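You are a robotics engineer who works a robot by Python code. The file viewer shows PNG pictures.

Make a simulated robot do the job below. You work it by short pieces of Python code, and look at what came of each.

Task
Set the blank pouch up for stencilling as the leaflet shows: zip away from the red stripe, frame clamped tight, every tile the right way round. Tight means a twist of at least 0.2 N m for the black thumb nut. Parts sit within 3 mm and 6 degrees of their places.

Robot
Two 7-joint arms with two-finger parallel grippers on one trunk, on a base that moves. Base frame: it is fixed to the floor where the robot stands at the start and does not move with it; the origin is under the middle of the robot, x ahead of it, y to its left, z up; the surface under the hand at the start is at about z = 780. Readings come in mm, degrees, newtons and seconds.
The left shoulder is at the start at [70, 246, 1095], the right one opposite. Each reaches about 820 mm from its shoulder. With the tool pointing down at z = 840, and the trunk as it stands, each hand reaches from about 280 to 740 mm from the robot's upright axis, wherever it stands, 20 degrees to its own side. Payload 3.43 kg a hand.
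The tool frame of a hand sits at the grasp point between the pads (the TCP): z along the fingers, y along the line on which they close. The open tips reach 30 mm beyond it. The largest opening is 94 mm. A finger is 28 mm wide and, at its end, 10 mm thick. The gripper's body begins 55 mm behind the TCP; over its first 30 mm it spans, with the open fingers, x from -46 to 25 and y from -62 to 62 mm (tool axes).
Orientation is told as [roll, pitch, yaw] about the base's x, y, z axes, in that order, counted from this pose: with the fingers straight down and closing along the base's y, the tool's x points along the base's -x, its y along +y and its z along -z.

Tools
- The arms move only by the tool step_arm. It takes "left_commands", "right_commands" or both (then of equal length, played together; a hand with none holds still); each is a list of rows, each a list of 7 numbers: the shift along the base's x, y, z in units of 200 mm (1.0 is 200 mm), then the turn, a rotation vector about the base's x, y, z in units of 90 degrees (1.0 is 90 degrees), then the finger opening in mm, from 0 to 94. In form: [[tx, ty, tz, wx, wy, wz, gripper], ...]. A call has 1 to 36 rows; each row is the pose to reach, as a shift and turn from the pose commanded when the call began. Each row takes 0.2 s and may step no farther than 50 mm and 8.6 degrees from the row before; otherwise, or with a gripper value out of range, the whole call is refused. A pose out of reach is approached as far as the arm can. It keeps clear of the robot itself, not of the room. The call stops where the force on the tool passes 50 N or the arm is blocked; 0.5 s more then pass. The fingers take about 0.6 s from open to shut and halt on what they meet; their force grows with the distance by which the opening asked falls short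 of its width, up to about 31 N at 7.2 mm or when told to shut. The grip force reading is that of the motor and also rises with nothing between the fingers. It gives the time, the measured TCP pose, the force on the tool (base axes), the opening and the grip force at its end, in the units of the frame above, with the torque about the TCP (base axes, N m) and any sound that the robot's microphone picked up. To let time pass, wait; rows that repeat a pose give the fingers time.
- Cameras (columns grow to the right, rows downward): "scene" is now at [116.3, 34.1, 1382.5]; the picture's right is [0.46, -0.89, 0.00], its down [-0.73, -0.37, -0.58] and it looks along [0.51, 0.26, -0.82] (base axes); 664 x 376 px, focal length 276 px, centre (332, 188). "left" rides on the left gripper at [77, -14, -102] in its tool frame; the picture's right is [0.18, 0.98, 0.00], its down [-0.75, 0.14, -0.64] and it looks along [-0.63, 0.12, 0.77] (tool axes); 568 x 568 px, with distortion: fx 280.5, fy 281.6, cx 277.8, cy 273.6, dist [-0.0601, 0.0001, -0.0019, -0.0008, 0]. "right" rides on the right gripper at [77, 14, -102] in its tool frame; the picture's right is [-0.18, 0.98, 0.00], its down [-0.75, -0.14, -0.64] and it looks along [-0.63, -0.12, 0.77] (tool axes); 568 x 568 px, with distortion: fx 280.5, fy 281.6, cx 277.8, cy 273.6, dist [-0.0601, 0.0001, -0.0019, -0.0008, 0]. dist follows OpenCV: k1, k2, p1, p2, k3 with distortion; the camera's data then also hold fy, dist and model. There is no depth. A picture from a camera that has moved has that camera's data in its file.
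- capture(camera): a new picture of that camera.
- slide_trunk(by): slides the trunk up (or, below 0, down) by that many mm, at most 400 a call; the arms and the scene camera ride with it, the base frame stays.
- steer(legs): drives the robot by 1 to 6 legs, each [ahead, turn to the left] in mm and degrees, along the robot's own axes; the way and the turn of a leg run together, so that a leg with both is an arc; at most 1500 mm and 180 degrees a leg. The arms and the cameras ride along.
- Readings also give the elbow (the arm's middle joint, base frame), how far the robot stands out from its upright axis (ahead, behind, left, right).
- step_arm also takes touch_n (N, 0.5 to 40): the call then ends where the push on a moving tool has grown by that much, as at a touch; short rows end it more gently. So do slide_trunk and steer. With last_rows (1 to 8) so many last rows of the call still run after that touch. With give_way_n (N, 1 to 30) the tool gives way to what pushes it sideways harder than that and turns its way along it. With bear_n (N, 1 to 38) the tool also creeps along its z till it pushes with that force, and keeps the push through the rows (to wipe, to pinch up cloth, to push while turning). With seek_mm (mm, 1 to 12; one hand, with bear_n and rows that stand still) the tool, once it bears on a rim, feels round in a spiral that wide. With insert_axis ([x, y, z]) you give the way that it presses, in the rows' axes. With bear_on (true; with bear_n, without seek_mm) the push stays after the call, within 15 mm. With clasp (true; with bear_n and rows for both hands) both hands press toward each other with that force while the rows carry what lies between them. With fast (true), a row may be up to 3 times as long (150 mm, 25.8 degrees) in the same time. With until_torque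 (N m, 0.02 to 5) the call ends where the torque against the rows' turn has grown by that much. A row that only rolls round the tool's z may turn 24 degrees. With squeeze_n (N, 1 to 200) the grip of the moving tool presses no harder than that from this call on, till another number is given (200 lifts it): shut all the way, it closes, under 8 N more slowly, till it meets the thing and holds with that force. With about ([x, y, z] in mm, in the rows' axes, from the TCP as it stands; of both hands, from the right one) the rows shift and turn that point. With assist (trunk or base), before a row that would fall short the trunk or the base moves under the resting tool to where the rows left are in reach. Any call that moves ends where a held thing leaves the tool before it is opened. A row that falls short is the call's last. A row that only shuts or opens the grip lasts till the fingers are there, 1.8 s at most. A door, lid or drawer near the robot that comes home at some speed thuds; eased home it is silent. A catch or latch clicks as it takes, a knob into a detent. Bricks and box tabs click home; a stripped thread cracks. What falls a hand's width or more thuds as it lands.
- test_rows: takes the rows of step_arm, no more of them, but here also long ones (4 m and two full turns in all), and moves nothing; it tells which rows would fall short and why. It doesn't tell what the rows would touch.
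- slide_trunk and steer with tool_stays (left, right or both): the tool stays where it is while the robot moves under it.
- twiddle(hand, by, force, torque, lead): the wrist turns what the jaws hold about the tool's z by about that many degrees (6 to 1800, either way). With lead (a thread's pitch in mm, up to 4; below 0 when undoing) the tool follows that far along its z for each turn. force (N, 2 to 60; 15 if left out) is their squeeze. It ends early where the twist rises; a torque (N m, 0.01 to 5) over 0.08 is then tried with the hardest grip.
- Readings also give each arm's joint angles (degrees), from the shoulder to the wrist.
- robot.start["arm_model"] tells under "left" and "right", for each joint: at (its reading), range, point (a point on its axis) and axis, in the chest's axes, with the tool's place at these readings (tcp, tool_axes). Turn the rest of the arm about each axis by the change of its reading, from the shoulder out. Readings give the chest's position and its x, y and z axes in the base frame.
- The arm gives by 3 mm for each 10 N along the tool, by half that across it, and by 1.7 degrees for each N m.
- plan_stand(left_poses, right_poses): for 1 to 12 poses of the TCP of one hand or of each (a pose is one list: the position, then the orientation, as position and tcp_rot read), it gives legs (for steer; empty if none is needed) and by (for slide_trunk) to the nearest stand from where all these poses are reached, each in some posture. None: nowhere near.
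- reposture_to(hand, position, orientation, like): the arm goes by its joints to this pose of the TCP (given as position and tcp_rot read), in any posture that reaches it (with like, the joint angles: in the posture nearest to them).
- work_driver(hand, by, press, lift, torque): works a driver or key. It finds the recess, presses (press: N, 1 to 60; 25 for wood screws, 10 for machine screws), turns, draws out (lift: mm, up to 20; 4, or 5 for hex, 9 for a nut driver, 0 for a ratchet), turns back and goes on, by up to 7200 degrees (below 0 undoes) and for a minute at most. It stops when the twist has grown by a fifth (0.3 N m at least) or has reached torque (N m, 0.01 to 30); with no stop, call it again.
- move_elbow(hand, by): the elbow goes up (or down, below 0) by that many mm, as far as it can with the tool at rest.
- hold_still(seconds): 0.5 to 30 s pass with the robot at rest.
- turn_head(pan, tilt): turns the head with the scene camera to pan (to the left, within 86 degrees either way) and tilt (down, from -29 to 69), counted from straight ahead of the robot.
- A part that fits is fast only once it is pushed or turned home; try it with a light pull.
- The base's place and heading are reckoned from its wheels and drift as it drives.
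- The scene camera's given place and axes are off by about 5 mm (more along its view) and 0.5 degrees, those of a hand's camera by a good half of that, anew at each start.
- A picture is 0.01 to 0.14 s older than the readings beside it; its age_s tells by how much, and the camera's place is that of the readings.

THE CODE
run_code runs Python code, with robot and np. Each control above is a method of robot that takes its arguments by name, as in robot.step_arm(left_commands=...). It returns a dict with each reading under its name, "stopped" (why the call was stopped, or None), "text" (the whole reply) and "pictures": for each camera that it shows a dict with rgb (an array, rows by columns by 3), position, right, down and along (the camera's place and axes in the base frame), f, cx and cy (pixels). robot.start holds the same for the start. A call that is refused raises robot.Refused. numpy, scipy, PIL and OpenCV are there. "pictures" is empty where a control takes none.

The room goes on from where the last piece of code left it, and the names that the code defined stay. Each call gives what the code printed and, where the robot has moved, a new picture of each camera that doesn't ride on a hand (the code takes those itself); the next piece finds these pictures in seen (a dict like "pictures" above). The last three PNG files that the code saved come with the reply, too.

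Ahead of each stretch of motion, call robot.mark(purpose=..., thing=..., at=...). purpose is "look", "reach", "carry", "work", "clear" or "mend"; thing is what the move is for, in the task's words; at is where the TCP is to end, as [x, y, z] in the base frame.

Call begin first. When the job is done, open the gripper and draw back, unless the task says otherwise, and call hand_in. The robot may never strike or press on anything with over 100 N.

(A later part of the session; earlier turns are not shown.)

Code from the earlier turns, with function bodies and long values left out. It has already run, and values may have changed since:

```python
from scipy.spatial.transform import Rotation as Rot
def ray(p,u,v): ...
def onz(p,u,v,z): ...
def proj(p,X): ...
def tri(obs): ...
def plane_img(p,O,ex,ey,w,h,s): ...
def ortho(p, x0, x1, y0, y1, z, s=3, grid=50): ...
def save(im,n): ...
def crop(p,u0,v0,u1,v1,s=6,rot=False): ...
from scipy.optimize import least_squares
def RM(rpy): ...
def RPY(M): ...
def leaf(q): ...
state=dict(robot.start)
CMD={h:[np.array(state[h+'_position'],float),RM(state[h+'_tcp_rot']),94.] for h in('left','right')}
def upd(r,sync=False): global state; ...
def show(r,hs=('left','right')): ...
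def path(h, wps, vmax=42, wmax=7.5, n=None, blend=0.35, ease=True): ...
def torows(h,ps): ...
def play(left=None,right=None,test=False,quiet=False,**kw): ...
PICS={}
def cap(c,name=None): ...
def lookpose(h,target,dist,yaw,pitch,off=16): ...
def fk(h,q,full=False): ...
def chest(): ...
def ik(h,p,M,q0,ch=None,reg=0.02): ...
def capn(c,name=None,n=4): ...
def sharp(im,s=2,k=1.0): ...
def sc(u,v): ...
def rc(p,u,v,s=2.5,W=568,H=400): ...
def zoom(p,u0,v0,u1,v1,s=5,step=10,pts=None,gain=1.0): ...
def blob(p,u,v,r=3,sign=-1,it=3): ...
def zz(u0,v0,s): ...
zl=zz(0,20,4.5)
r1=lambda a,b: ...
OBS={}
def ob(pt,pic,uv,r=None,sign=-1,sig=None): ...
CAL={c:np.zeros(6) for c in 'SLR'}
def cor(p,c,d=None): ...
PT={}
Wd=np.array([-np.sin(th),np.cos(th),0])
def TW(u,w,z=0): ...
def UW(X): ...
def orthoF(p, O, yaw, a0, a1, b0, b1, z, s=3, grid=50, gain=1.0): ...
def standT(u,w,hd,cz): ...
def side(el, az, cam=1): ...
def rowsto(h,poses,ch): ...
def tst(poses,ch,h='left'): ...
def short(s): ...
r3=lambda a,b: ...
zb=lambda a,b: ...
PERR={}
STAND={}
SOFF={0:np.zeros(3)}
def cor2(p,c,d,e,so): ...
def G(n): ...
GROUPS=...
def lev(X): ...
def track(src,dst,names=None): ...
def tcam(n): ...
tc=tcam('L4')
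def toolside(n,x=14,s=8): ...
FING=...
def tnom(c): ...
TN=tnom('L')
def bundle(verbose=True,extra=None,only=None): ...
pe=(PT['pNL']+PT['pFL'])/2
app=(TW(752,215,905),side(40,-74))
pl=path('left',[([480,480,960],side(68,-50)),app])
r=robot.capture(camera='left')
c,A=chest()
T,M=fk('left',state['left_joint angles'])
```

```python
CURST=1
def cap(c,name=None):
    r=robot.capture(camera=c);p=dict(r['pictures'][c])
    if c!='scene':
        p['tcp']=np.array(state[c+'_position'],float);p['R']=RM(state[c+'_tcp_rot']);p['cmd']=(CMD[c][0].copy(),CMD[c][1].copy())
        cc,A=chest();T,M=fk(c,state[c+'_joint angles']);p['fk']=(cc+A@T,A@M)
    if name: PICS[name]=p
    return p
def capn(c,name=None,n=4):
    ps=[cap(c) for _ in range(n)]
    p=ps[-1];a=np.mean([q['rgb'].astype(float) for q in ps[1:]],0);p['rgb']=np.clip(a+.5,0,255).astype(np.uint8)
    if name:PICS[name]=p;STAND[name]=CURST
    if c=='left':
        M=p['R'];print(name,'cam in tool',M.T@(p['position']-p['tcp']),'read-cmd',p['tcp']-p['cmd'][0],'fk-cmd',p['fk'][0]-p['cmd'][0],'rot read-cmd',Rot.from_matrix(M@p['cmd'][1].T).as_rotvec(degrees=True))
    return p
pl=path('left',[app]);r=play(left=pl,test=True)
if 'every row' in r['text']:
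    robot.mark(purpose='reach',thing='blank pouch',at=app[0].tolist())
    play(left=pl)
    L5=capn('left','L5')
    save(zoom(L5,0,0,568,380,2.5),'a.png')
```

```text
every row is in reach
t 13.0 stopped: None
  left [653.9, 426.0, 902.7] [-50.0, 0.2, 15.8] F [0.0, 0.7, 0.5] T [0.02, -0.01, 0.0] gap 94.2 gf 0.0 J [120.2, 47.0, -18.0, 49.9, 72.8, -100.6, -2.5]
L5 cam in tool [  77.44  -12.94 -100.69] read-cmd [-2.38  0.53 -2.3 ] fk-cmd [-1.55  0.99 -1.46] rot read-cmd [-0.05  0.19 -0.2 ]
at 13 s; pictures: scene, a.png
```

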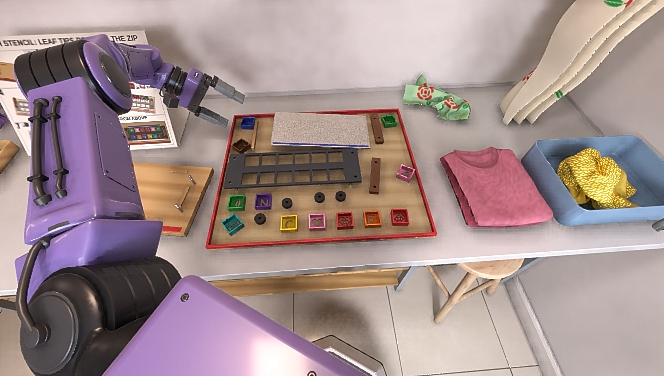

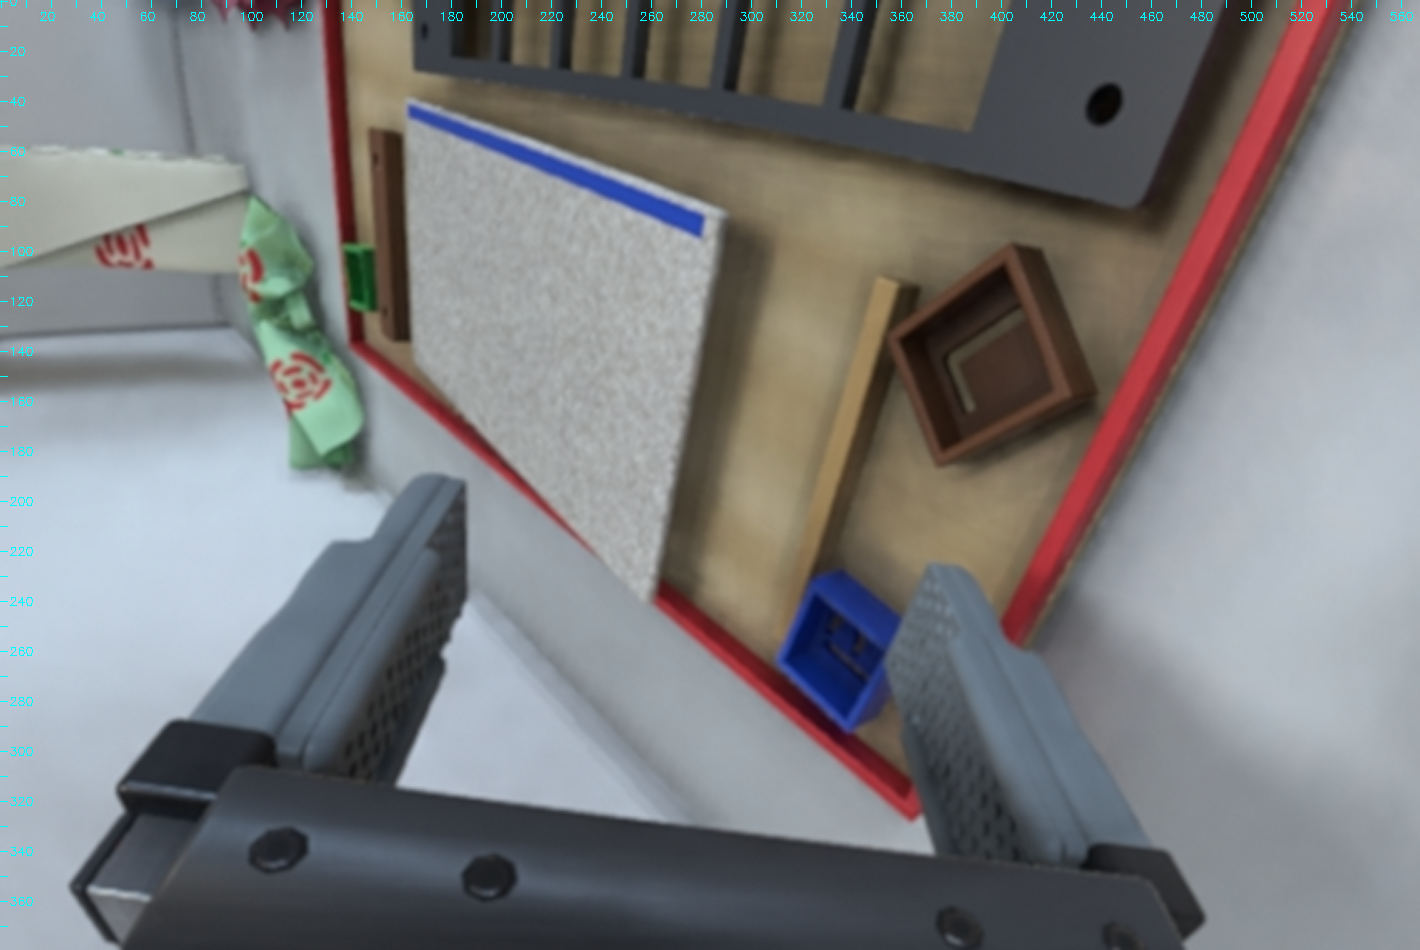

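```python
g=G('L5')
save(zoom(L5,240,20,470,200,6.2,gain=1.4,pts=proj(g,[PT[k] for k in['pNL','stripN','fFL']])),'a.png')
save(zoom(L5,235,200,400,335,8,gain=1.4,pts=proj(g,[PT[k] for k in['pFL','stripF','tFL']])),'b.png')
save(zoom(L5,125,0,215,160,7,gain=1.4,pts=proj(g,[PT[k] for k in['pNR','pFR','b2n','b2f','tFR','fFR']])),'c.png')
r=robot.hold_still if False else None
p=robot.capture(camera='left')['pictures']['left'];print(p['position'],L5['position'])
```

```text
[560.9 471.2 977.6] [560.9 471.2 977.6]
at 13 s; pictures: a.png, b.png, c.png
```

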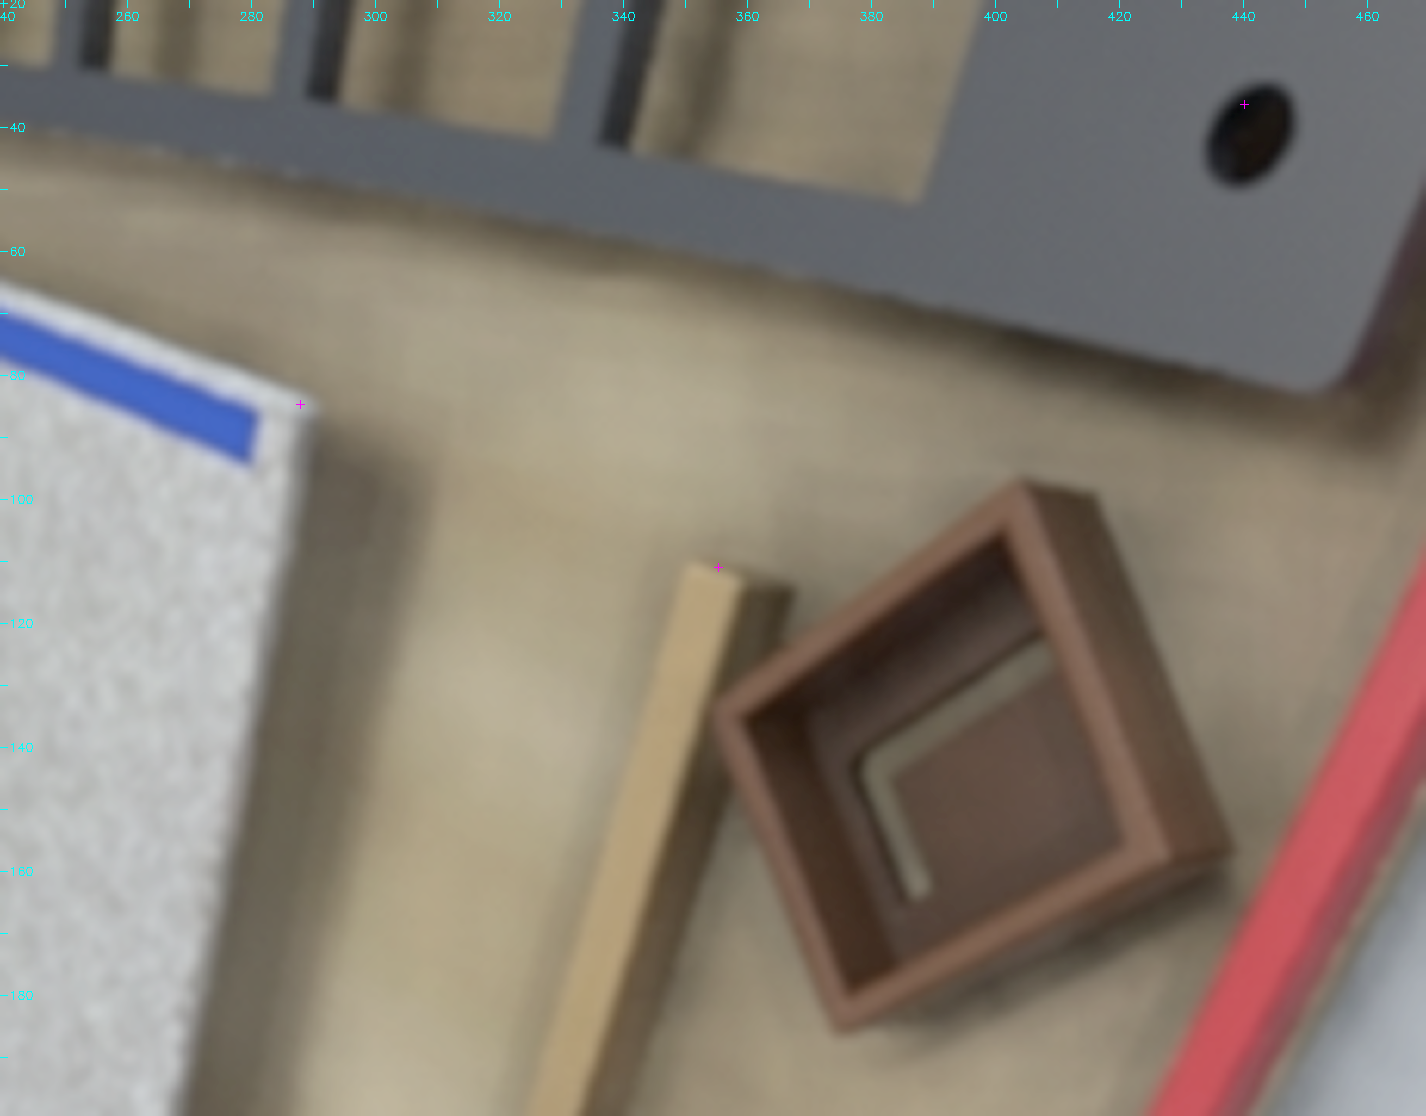

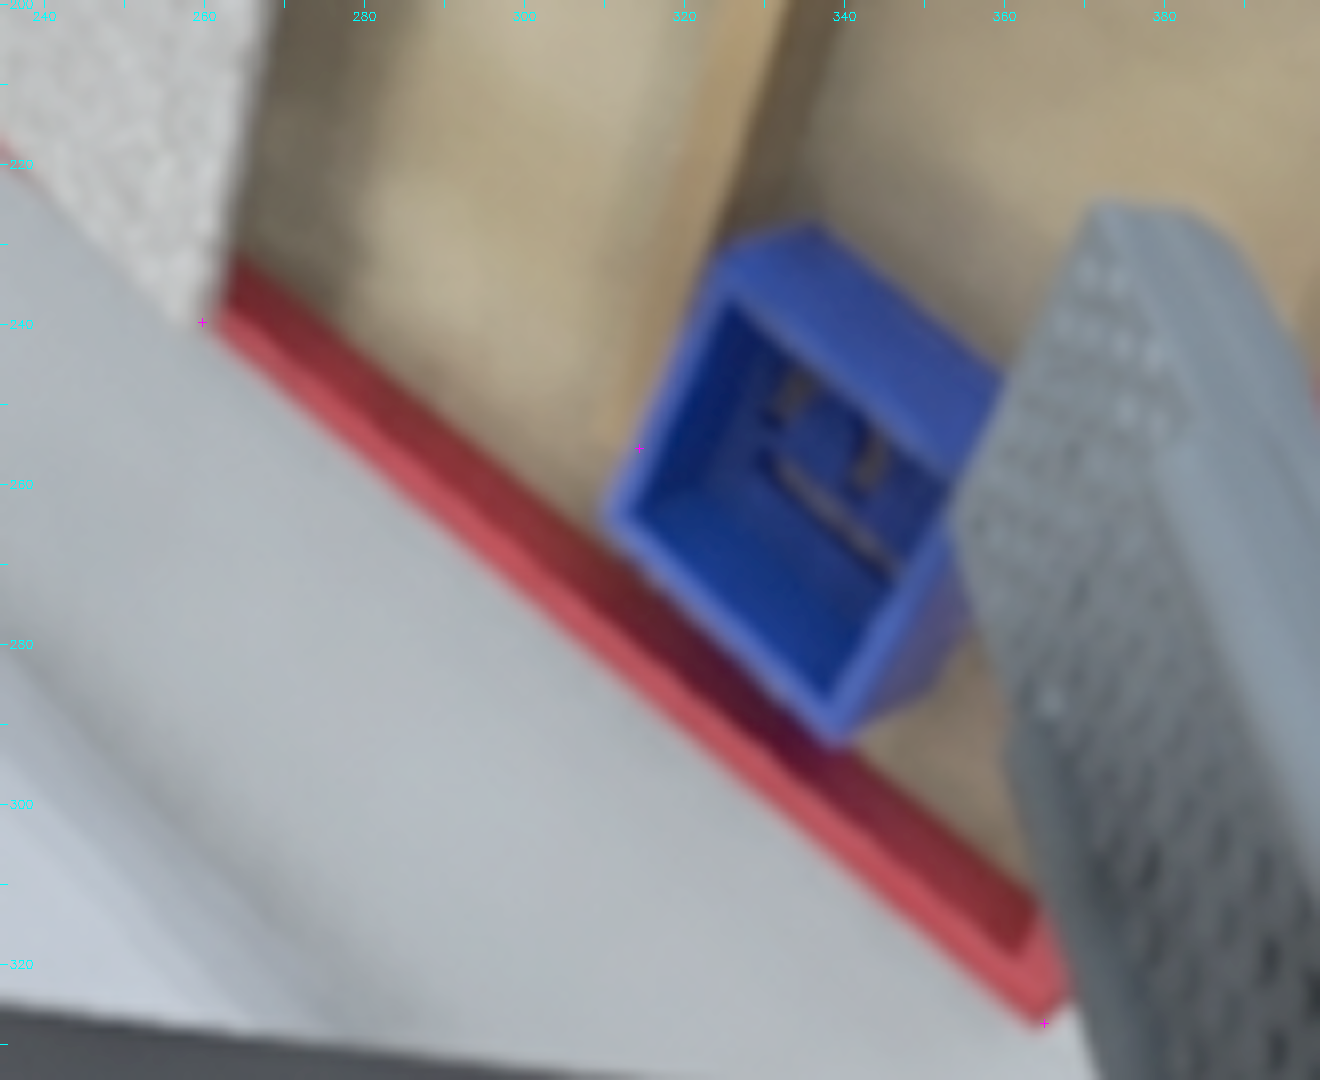

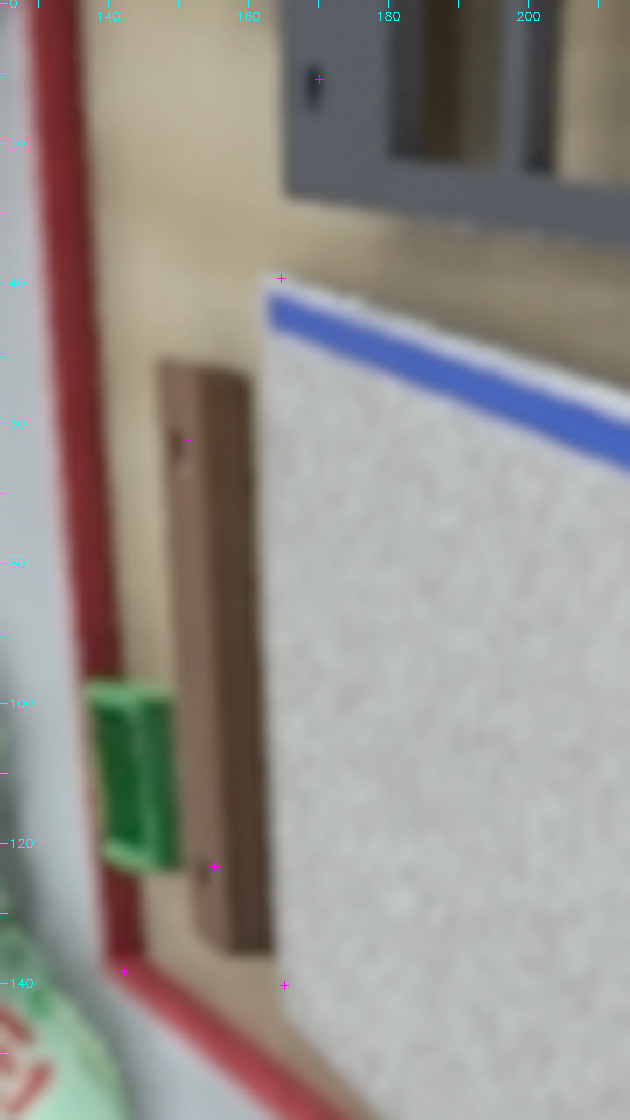

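```python
a5=zz(240,20,6.2);b5=zz(235,200,8);c5=zz(125,0,7)
ob('fFL','L5',a5(1250,134),sig=.4);ob('fFR','L5',c5(314,87),sig=.4);ob('b2n','L5',c5(178,446),sig=.5);ob('b2f','L5',c5(203,873),sig=.7)
ob('pNL','L5',a5(303,402));ob('pFL','L5',b5(187,335),sig=1);ob('pNR','L5',c5(261,273));ob('pFR','L5',c5(284,1020),sig=1)
ob('tFL','L5',b5(1038,1030));ob('tFR','L5',c5(105,966));ob('stripN','L5',a5(716,568),sig=1)
# zip corners
ob('zNL','L5',a5(260,411));ob('zFL','L5',a5(250,465));ob('zNR','L5',c5(269,291));ob('zFR','L5',c5(269,328))
ob('zNL','R1',r1(46,827));ob('zFL','R1',r1(54,813));ob('zNR','R1',r1(693,697));ob('zFR','R1',r1(689,686))
# brown tile top corners
for n,a,l in[('La',(1023,478),(1027,985)),('Lb',(712,712),(976,1066)),('Lc',(842,1036),(1057,1108)),('Ld',(1170,858),(1107,1032))]:
    ob(n,'L5',a5(*a));ob(n,'L0',zl(*l),sig=.8)
GROUPS.append(['La','Lb','Lc','Ld'])
bundle(only=['L5'])
g=G('L5')
def vert(p,top,uv):
    s=least_squares(lambda z:proj(p,[top[0],top[1],z[0]])-np.array(uv),[top[2]-10]);return s.x[0],s.fun
print('floor by tile',vert(g,PT['La'],a5(1098,495)),vert(g,PT['Ld'],a5(1234,850)))
print([np.linalg.norm(PT[a]-PT[b]) for a,b in[('La','Lb'),('Lb','Lc'),('Lc','Ld'),('Ld','La'),('pNL','pFL'),('pNL','pNR'),('pFL','pFR'),('pNR','pFR')]])
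t=onz(g,*a5(746,577),PT['stripN'][2]);print('strip',vert(g,t,a5(793,587)))
t=onz(g,*a5(1350,100*0+380),PT['fFL'][2])
t=onz(g,*a5(597,144),PT['fFL'][2]);
print('pouch thick',vert(g,PT['pNL'],a5(319,408)))
for k in['pNL','pFL','pNR','pFR','La','Lb','Lc','Ld','stripN']:print(k,UW(PT[k]))
print([UW(onz(g,*b5(*q),PT['La'][2])) for q in[(603,522),(716,262),(838,753)]])
```

```text
{'S': array([ 3.15, -1.  , -1.26, -0.26,  0.31,  0.36]), 'L': array([ 0.71, -0.08,  2.76,  0.02, -0.38, -0.44]), 'R': array([-0.13,  2.18,  7.16,  0.04, -0.07, -0.1 ])} rms 0.6917623848176847 {0: array([0., 0., 0.]), 1: array([-0.98, -0.1 , -0.01])} fing [[0.1, -0.2], [-0.1, -0.3], [-1.3, 0.4], [0.6, 0.9]]
fFL [565.08 384.63 804.51] {'L5': [-0.3, -0.2]}
fFR [661.85  72.59 804.76] {'L5': [-0.1, -0.1]}
b2n [745.82   6.82 798.84] {'L5': [-0.0, -0.1]}
b2f [826.    31.86 798.83] {'L5': [0.2, -0.0]}
tFL [737.95 470.   796.28] {'L5': [-0.1, 0.1]}
tFR [894.58 -36.71 796.27] {'L5': [0.5, 0.5]}
pNR [705.65  26.2  791.3 ] {'L5': [0.4, 0.2]}
pNL [631.17 302.33 810.91] {'L5': [-0.4, 0.5]}
pFL [766.85 339.2  811.18] {'L5': [0.5, -0.3]}
pFR [842.7   62.19 789.61] {'L5': [0.9, -0.9]}
stripN [619.56 355.57 796.49] {'L5': [-0.2, 0.3]}
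zNL [634.19 297.94 812.49] {'L5': [0.1, -0.1]}
zFL [640.16 298.97 812.08] {'L5': [0.1, -0.1]}
zNR [706.78  30.94 791.92] {'L5': [0.0, -0.0]}
zFR [712.37  33.04 792.2 ] {'L5': [0.1, -0.1]}
La [594.62 382.2  799.22] {'L5': [0.3, -0.0]}
Lb [629.63 366.21 799.26] {'L5': [0.1, 0.2]}
Lc [644.95 401.08 799.24] {'L5': [0.0, 0.1]}
Ld [610.53 416.44 799.21] {'L5': [0.2, -0.1]}
{'L5': array([ 0.01, -0.26,  0.03,  0.  ,  0.18,  0.01])}
floor by tile (np.float64(783.8654379521661), array([ 0.07, -0.31])) (np.float64(784.4117451036805), array([0.03, 0.29]))
[np.float64(38.484804862411615), np.float64(38.092495792390764), np.float64(37.68820172116802), np.float64(37.75863683225972), np.float64(140.60567123267117), np.float64(286.67144017754237), np.float64(288.00771356883865), np.float64(141.705239229375)]
strip (np.float64(787.3771949062133), array([ 0.09, -0.87]))
pouch thick (np.float64(807.8431622223177), array([ 0.01, -0.09]))
pNL [691.98 104.58 810.91]
pFL [832.52 100.17 811.18]
pNR [ 682.48 -181.26  791.3 ]
pFR [ 824.06 -186.91  789.61]
La [680.39 191.65 799.22]
Lb [709.19 166.12 799.26]
Lc [734.03 194.99 799.24]
Ld [705.61 219.74 799.21]
stripN [696.45 158.89 796.49]
[array([823.82, 162.62, 799.22]), array([786.5 , 166.5 , 799.22]), array([828.27, 201.24, 799.22])]
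at 13 s; pictures: none, as the robot has not moved
```

```python
def rep(X,st=None):
    so=SOFF[CURST if st is None else st];return Rot.from_euler('z',-so[2],degrees=True).apply(np.asarray(X,float)-[so[0],so[1],0])
pe=rep((PT['pNL']+PT['pFL'])/2);az=-74.85
dl=np.array([np.cos(np.radians(az)),np.sin(np.radians(az)),0])
Mp=side(23,az);print(Mp,pe)
def tipat(d,z,M): 
    t=pe+dl*d;t[2]=z;return t-M@np.array([0,57,30.])
pre=tipat(-17,797,Mp);print(pre,UW(pre))
pl=path('left',[(tipat(-35,822,Mp),Mp),(pre,Mp)],vmax=25,wmax=5);r=play(left=pl+path('left',[(tipat(22,788,Mp),Mp)])[-1:],test=True)
if 'every row' in r['text']:
    robot.mark(purpose='reach',thing='blank pouch',at=pre.tolist())
    play(left=pl+pl[-1:])
    L6=capn('left','L6');g=G('L6')
    save(zoom(L6,100,0,568,340,3,pts=proj(g,[PT[k] for k in['pNL','pFL','pNR','pFR','stripN','fFL','La','Lb','Lc','Ld','zNL','zFL']])),'a.png')
```

```text
[[-0.97 -0.1   0.24]
 [-0.26  0.38 -0.89]
 [ 0.   -0.92 -0.39]] [699.92 321.01 811.05]
[694.08 342.57 861.19] [763.91 124.67 861.19]
every row is in reach
t 14.9 stopped: None
  left [692.9, 343.2, 859.3] [-67.0, 0.2, 15.4] F [1.0, 0.4, 0.2] T [0.02, 0.03, -0.02] gap 94.2 gf 0.1 J [99.0, 46.4, 4.2, 40.7, 84.6, -102.8, -2.5]
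L6 cam in tool [  77.11  -13.56 -101.23] read-cmd [-1.18  0.63 -1.89] fk-cmd [-0.6   0.48 -1.09] rot read-cmd [-0.05  0.19  0.25]
at 15 s; pictures: scene, a.png
```

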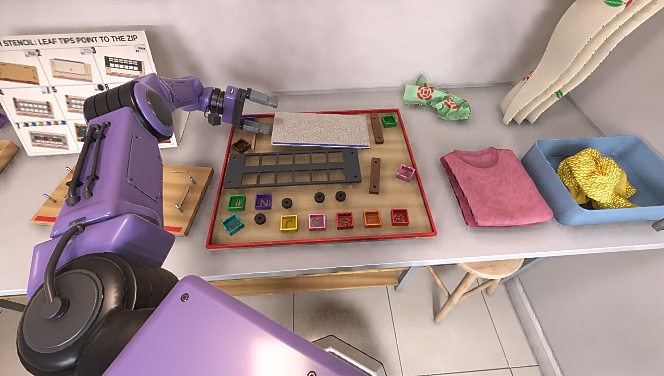

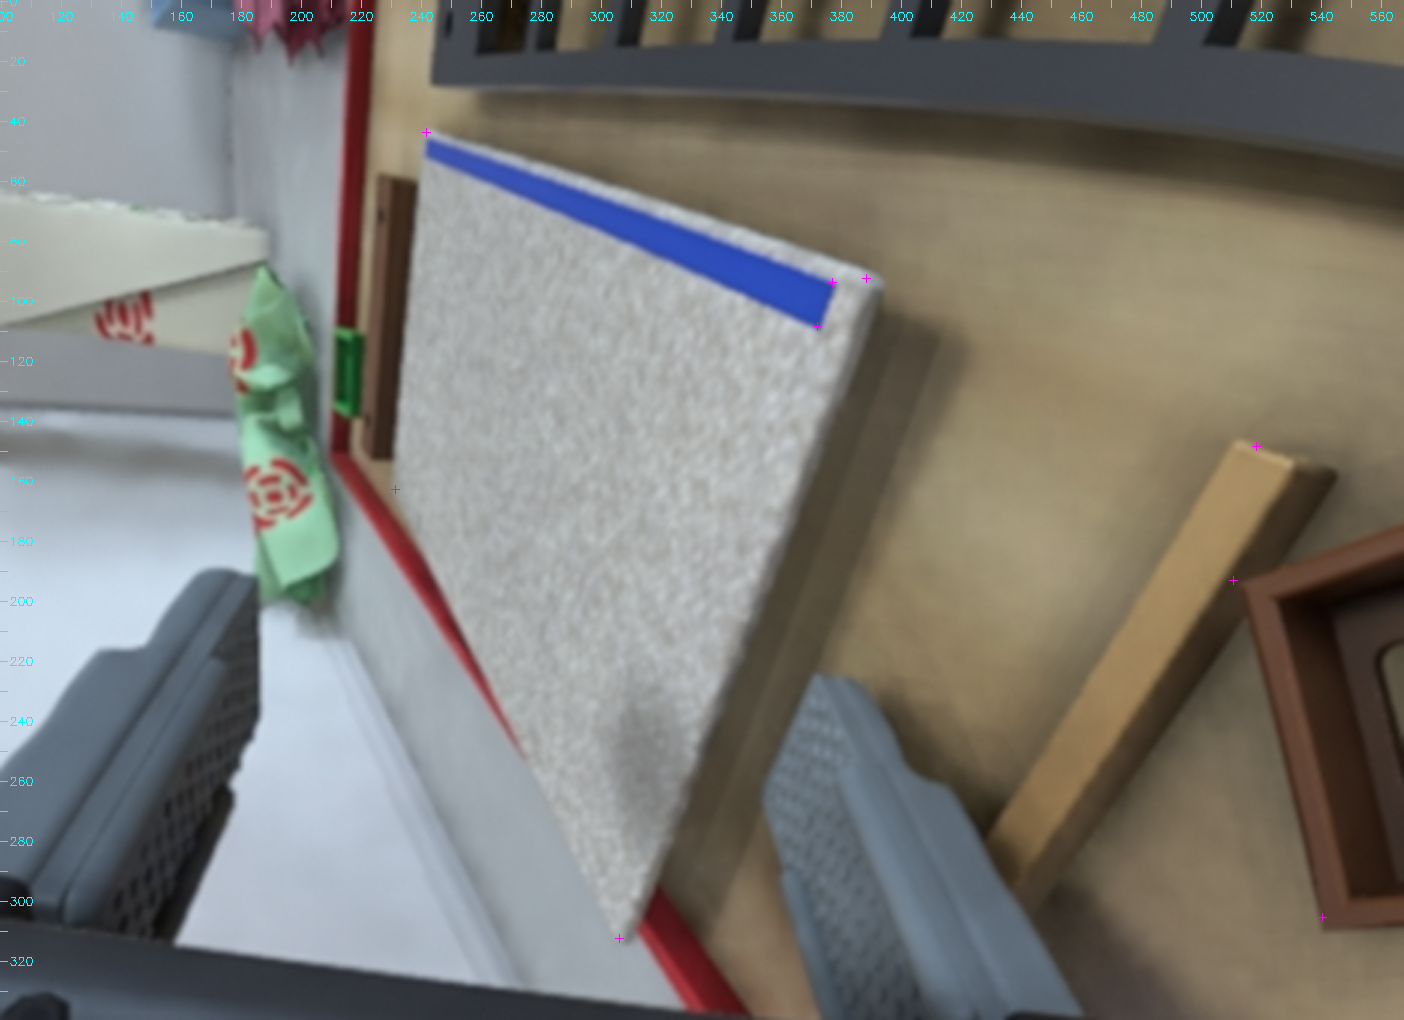

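```python
g1=tipat(18.5,789.5,Mp)
robot.mark(purpose='reach',thing='blank pouch',at=g1.tolist())
r=play(left=path('left',[(tipat(-6,789.5,Mp),Mp),(g1,Mp)],vmax=8),touch_n=3)
L7=capn('left','L7');g=G('L7')
save(zoom(L7,100,0,568,340,3,pts=proj(g,[PT[k] for k in['pNL','pFL','pNR','pFR','stripN','zNL','zFL']])),'a.png')
```

```text
time_s: 16.7
left_position: [697.6, 328.4, 852.2]
left_tcp_rot: [-67.0, 0.2, 15.4]
left_force: [0.6, -0.3, -0.9]
left_torque: [-0.04, -0.01, -0.03]
left_finger_gap: 94.1
left_grip_force: 0.1
left_joint angles: [98.5, 45.1, 4.7, 41.7, 84.3, -100.4, -4.1]
left_elbow: [386.8, 374.3, 1096.1]
right_position: [369.6, -422.5, 1071.0]
right_tcp_rot: [-0.2, 0.1, -53.4]
right_force: [0.6, -0.8, -0.4]
right_torque: [0.0, 0.01, 0.05]
right_finger_gap: 93.9
right_grip_force: 0.1
right_joint angles: [138.9, 68.6, 61.7, 108.2, 65.9, 127.6, -147.6]
right_elbow: [63.8, -534.2, 1180.4]
left joints allow a turn about the tool's z of: [170.0, -170.0]
trunk travel left (down, up): [-673.0, 167.0]
robot x, y, heading: [14.6, -1.5, -12.9]
stands out: [626.0, 272.0, 686.0, 579.0]
chest position: [15.6, -1.3, 1093.9]
chest axes: [[0.9744, -0.2247, 0.0002], [0.2247, 0.9744, -0.0003], [-0.0001, 0.0004, 1.0]]
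head pan, tilt: [27.2, 54.8]
stopped in row 5 (left hand): the force on the tool changed by as much as was asked; the commanded pose now lies on the row's line, as far along as the tool got
t 16.7 stopped: stopped in row 5 (left hand): the force on the tool changed by as much as was asked; the commanded pose now lies on the row's line, as far along as the tool got
  left [697.6, 328.4, 852.2] [-67.0, 0.2, 15.4] F [0.6, -0.3, -0.9] T [-0.04, -0.01, -0.03] gap 94.1 gf 0.1 J [98.5, 45.1, 4.7, 41.7, 84.3, -100.4, -4.1]
L7 cam in tool [  78.05  -13.13 -102.23] read-cmd [0. 0. 0.] fk-cmd [0.09 0.4  0.85] rot read-cmd [0. 0. 0.]
at 17 s; pictures: scene, a.png
```

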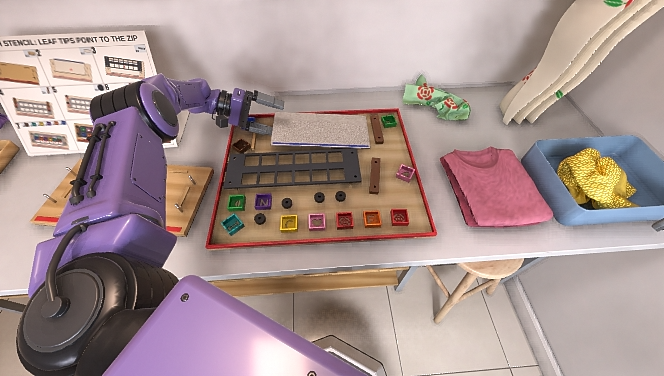

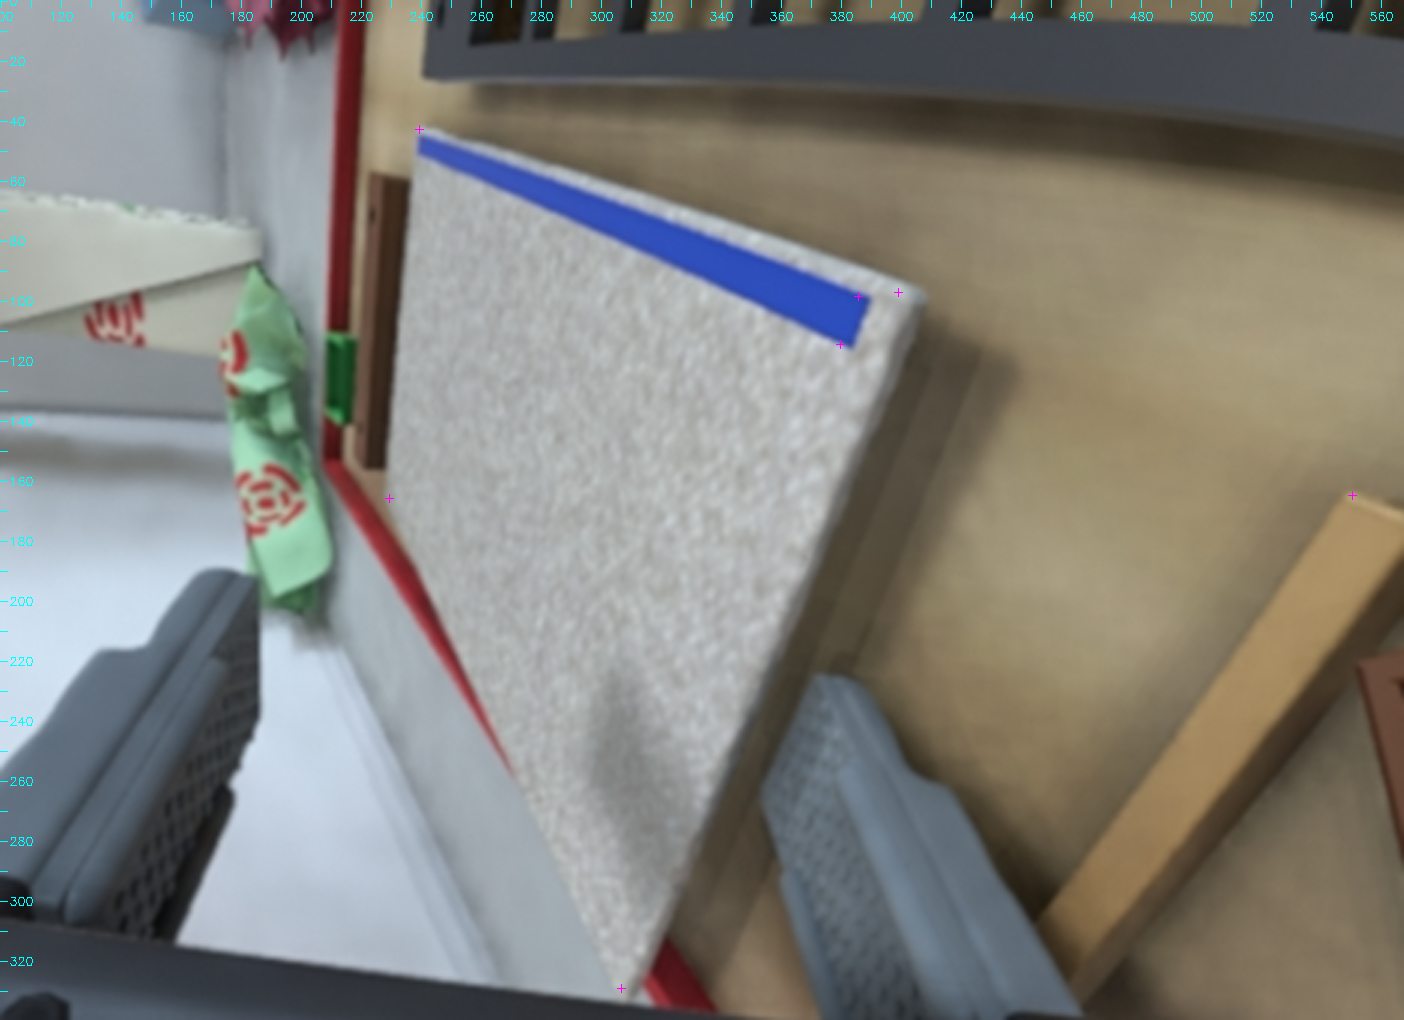

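```python
def enh(im,lo=30,hi=150): return np.clip((im.astype(float)-lo)*255/(hi-lo),0,255).astype(np.uint8)
save(np.hstack([enh(zoom(L7,300,80,460,340,4.2)),enh(zoom(L6,300,80,460,340,4.2))]),'a.png')
save(np.hstack([enh(orthoF(G(k),[0,0],17,660,850,40,190,784,3.2,grid=10),40,190) for k in('L5','L6','L7')]),'b.png')
S7=capn('scene','S7');save(zoom(S7,225,100,385,170,9,gain=1.2),'c.png')
M=L7['R'];print([UW(L7['tcp']+M@np.array(v)) for v in([0,57,30],[0,47,30],[0,61.5,2],[0,61.5,-40],[0,62,-55])])
```

```text
[array([762.76, 104.76, 788.01]), array([762.68, 100.85, 797.21]), array([763.55, 132.28, 794.81]), array([764.69, 170.92, 811.22]), array([765.1 , 184.92, 816.62])]
at 17 s; pictures: a.png, b.png, c.png
```

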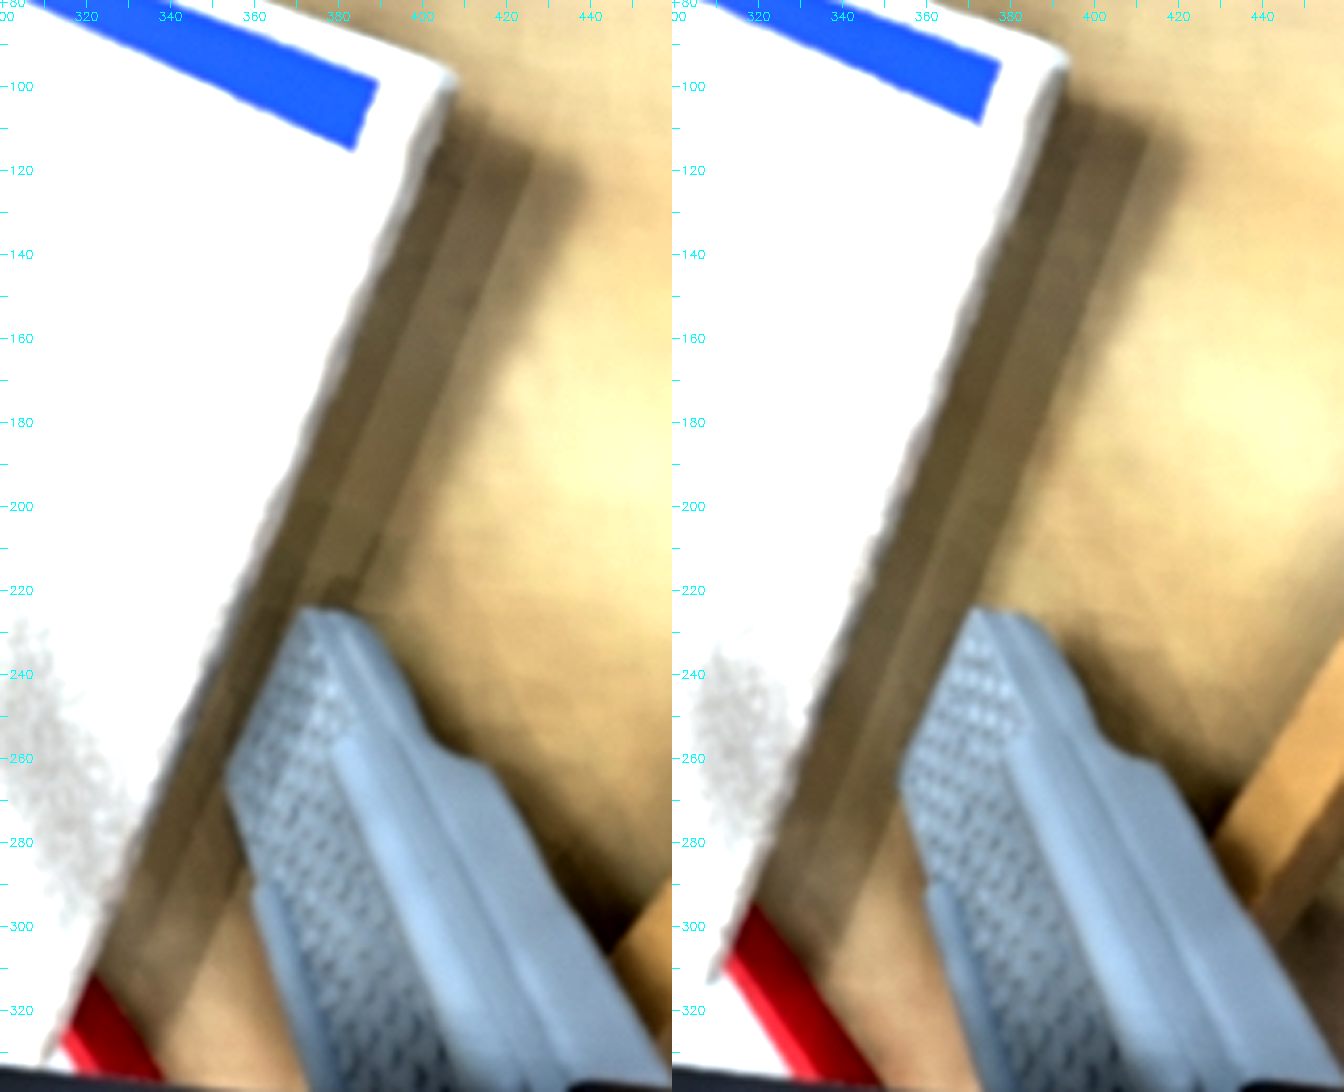

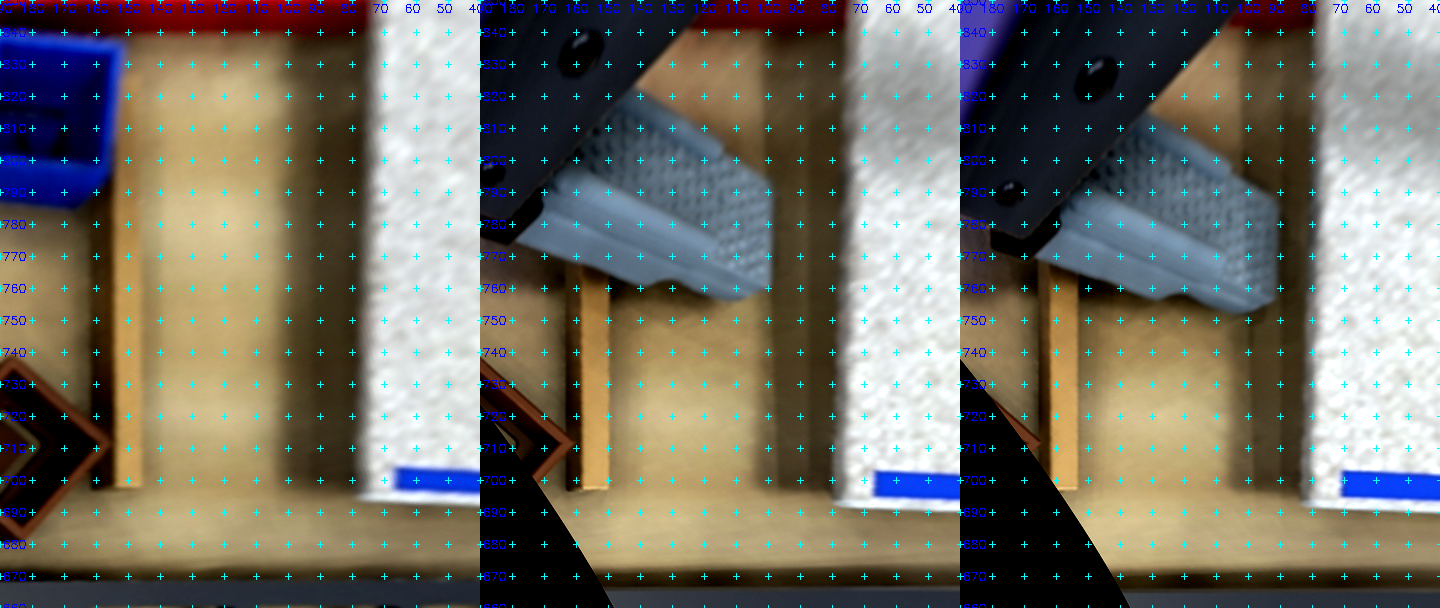

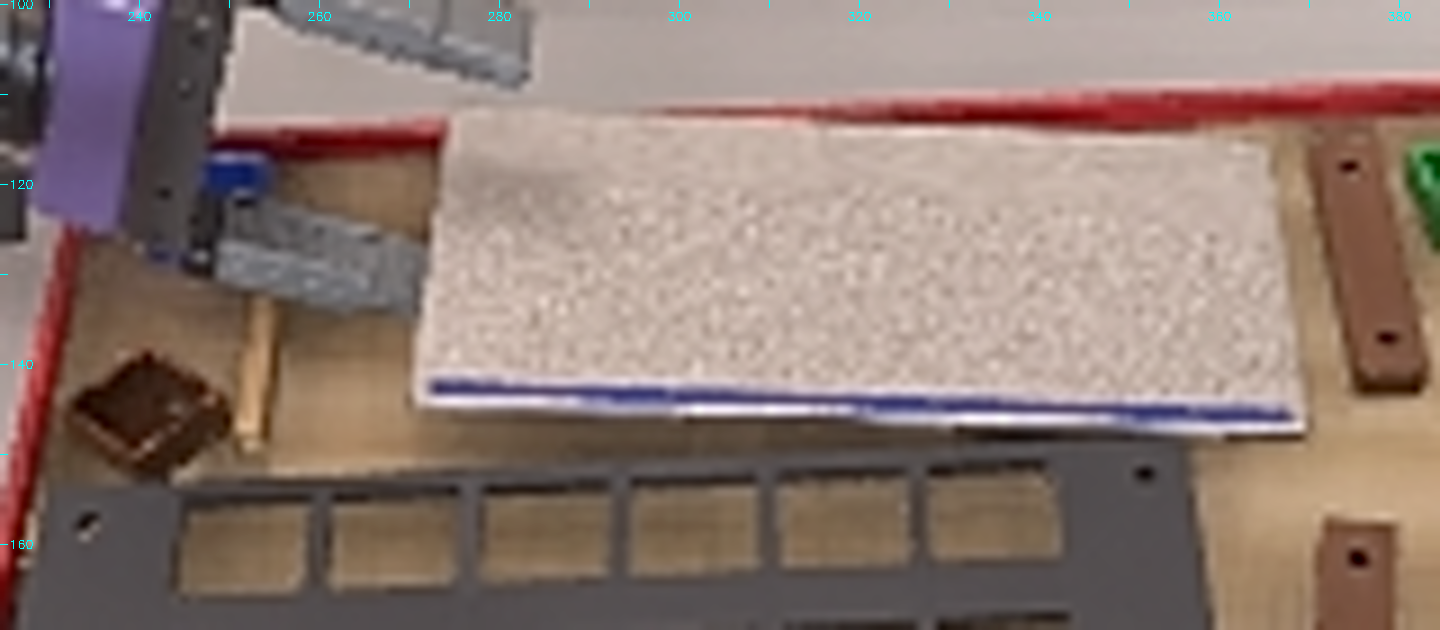

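```python
a6=zz(100,0,3)
e7=zz(300,80,4.2);e6=lambda a,b:zz(300,80,4.2)(a-672,b)
ob('zNL','L7',e7(379,81),sig=.4);ob('zFL','L7',e7(353,152),sig=.4);ob('zNL','L6',e6(1002,62),sig=.4);ob('zFL','L6',e6(980,126),sig=.4)
ob('zNR','L6',a6(426,136));ob('zFR','L6',a6(425,156));ob('zNR','L7',a6(419,132));ob('zFR','L7',a6(418,153))
ob('fFR','L6',a6(447,24));ob('fFR','L7',a6(440,18));ob('b2n','L6',a6(381,215));ob('b2n','L7',a6(373,214))
ob('Lb','L6',a6(1241,581));ob('Lb','L7',a6(1355,663));ob('Lc','L6',a6(1322,929))
ob('tFR','L6',a6(331,453),sig=1);ob('tFR','L7',a6(323,461),sig=1)
ob('st1','L5',a5(688,560));ob('st1','L6',a6(1235,438));ob('st1','L7',a6(1347,492))
ob('st2','L5',a5(746,577));ob('st2','L6',a6(1297,459))
ob('st3','L5',a5(793,587));ob('st3','L6',a6(1338,470))
GROUPS.append(['st1','st2'])
bundle(only=['L6','L7'])
print([(k,UW(PT[k])) for k in['st1','st2','st3','zNL','zFL','pNL','La']])
for k,e,pts in(('L7',e7,[(535,160),(383,545),(470,160),(310,560)]),('L6',e6,[(1148,140),(1010,500),(1078,135),(925,540)])):
    g=G(k);f=[onz(g,*e(*q),784.2) for q in pts[:2]];print(k,[UW(x) for x in f])
    wv=np.mean([UW(x)[1] for x in f])
    for q in pts[2:]:
        d=ray(g,*e(*q));o=g['position'];print('  top edge',UW(o+d*(wv-o@Wd)/(d@Wd)))
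for k,e,pts in(('L7',e7,[(459,80),(300,450),(130,840)]),('L6',e6,[(1072,62),(930,400),(790,790)])):
    g=G(k)
    for q in pts:
        d=ray(g,*e(*q));o=g['position'];n=dl;print(k,' pouch lower edge',UW(o+d*((PT['pNL']-o)@n)/(d@n)))
```

```text
{'S': array([ 2.79, -1.26, -0.52, -0.27,  0.3 ,  0.37]), 'L': array([ 0.71, -0.38,  2.83, -0.07, -0.38, -0.44]), 'R': array([ 0.27,  2.11,  7.39,  0.06, -0.06, -0.09])} rms 0.7060528895975238 {0: array([0., 0., 0.]), 1: array([-1.1 , -0.39, -0.02])} fing [[0.1, -0.1], [-0.2, -0.1], [-1.2, 0.4], [0.6, 1.0]]
fFR [661.7   73.08 804.92] {'L6': [0.2, 0.2], 'L7': [0.3, -1.3]}
b2n [745.28   7.4  799.08] {'L6': [-0.2, 0.0], 'L7': [-0.0, 0.3]}
tFR [892.98 -36.03 796.94] {'L6': [0.0, 1.0], 'L7': [0.5, 0.6]}
zNL [633.82 298.38 812.24] {'L6': [-0.1, -0.2], 'L7': [-0.1, 0.2]}
zFL [640.   299.57 811.79] {'L6': [-0.0, -0.3], 'L7': [-0.1, 0.1]}
zNR [705.91  31.45 792.59] {'L6': [-0.0, 0.2], 'L7': [0.2, 0.3]}
zFR [711.86  33.57 792.45] {'L6': [-0.1, 0.0], 'L7': [0.1, 0.1]}
Lb [627.82 368.18 802.65] {'L6': [0.0, 0.7], 'L7': [-0.1, -0.4]}
Lc [643.66 402.24 802.6 ] {'L6': [0.2, -0.3]}
st1 [619.17 354.74 800.28] {'L6': [-0.1, 0.1], 'L7': [0.0, -0.3]}
st2 [616.79 361.46 800.24] {'L6': [0.2, 0.1]}
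st3 [616.65 362.3  792.04] {'L6': [-0.0, 0.2]}
{'L6': array([ 0.12,  0.18, -0.52, -0.05,  0.01, -0.02]), 'L7': array([-0.46, -0.66,  0.83, -0.03,  0.01, -0.02])}
[('st1', array([695.83, 158.21, 800.28])), ('st2', array([695.52, 165.34, 800.24])), ('st3', array([695.63, 166.18, 792.04])), ('zNL', array([693.36, 100.03, 812.24])), ('zFL', array([699.62,  99.37, 811.79])), ('pNL', array([691.77, 104.88, 811.08])), ('La', array([680.13, 193.39, 802.58]))]
L7 [array([697.38,  96.93, 784.2 ]), array([742.12,  99.23, 784.2 ])]
  top edge [698.47  98.08 794.84]
  top edge [744.64  98.08 794.32]
L6 [array([697.98,  97.24, 784.2 ]), array([743.95,  98.61, 784.2 ])]
  top edge [698.88  97.93 796.03]
  top edge [750.33  97.93 796.17]
L7  pouch lower edge [691.57 104.88 807.44]
L7  pouch lower edge [727.96 103.71 808.51]
L7  pouch lower edge [785.07 101.86 809.8 ]
L6  pouch lower edge [691.84 104.87 807.27]
L6  pouch lower edge [728.6  103.69 809.31]
L6  pouch lower edge [790.12 101.7  807.5 ]
at 17 s; pictures: none, as the robot has not moved
```

```python
save(np.hstack([zoom(L5,335,90,445,195,6.5,gain=1.5),zoom(L6,478,125,568,230,6.5,gain=1.5)[:682]]),'a.png')
save(np.hstack([zoom(L6,420,130,568,340,4.8,gain=1.5),zoom(L7,420,130,568,340,4.8,gain=1.5)]),'b.png')
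save(np.hstack([zoom(PICS['L0'],200,230,265,305,10,gain=1.5),zoom(PICS['L4'],0,280,65,355,10,gain=1.7)]),'c.png')
g=G('L5')
t=onz(g,*c5(199,365),PT['b2n'][2]);print('bar bottom',vert(g,t,c5(250,372)))
t=onz(g,*c5(230,955),PT['b2n'][2]);print('bar bottom',vert(g,t,c5(274,955)))
t=onz(g,*a5(597,146),PT['fFL'][2]);print('frame bottom',vert(g,t,a5(630,150)))
print('tile',vert(g,PT['La'],a5(1098,495)),vert(g,PT['Ld'],a5(1234,850)))
```

```text
bar bottom (np.float64(788.6985165713853), array([ 0.01, -0.09]))
bar bottom (np.float64(788.6974924437253), array([-0.01, -0.2 ]))
frame bottom (np.float64(799.6030753154624), array([-0.3 ,  0.94]))
tile (np.float64(787.5025198917504), array([ 0.08, -0.37])) (np.float64(788.0658773664102), array([0.02, 0.23]))
at 17 s; pictures: a.png, b.png, c.png
```

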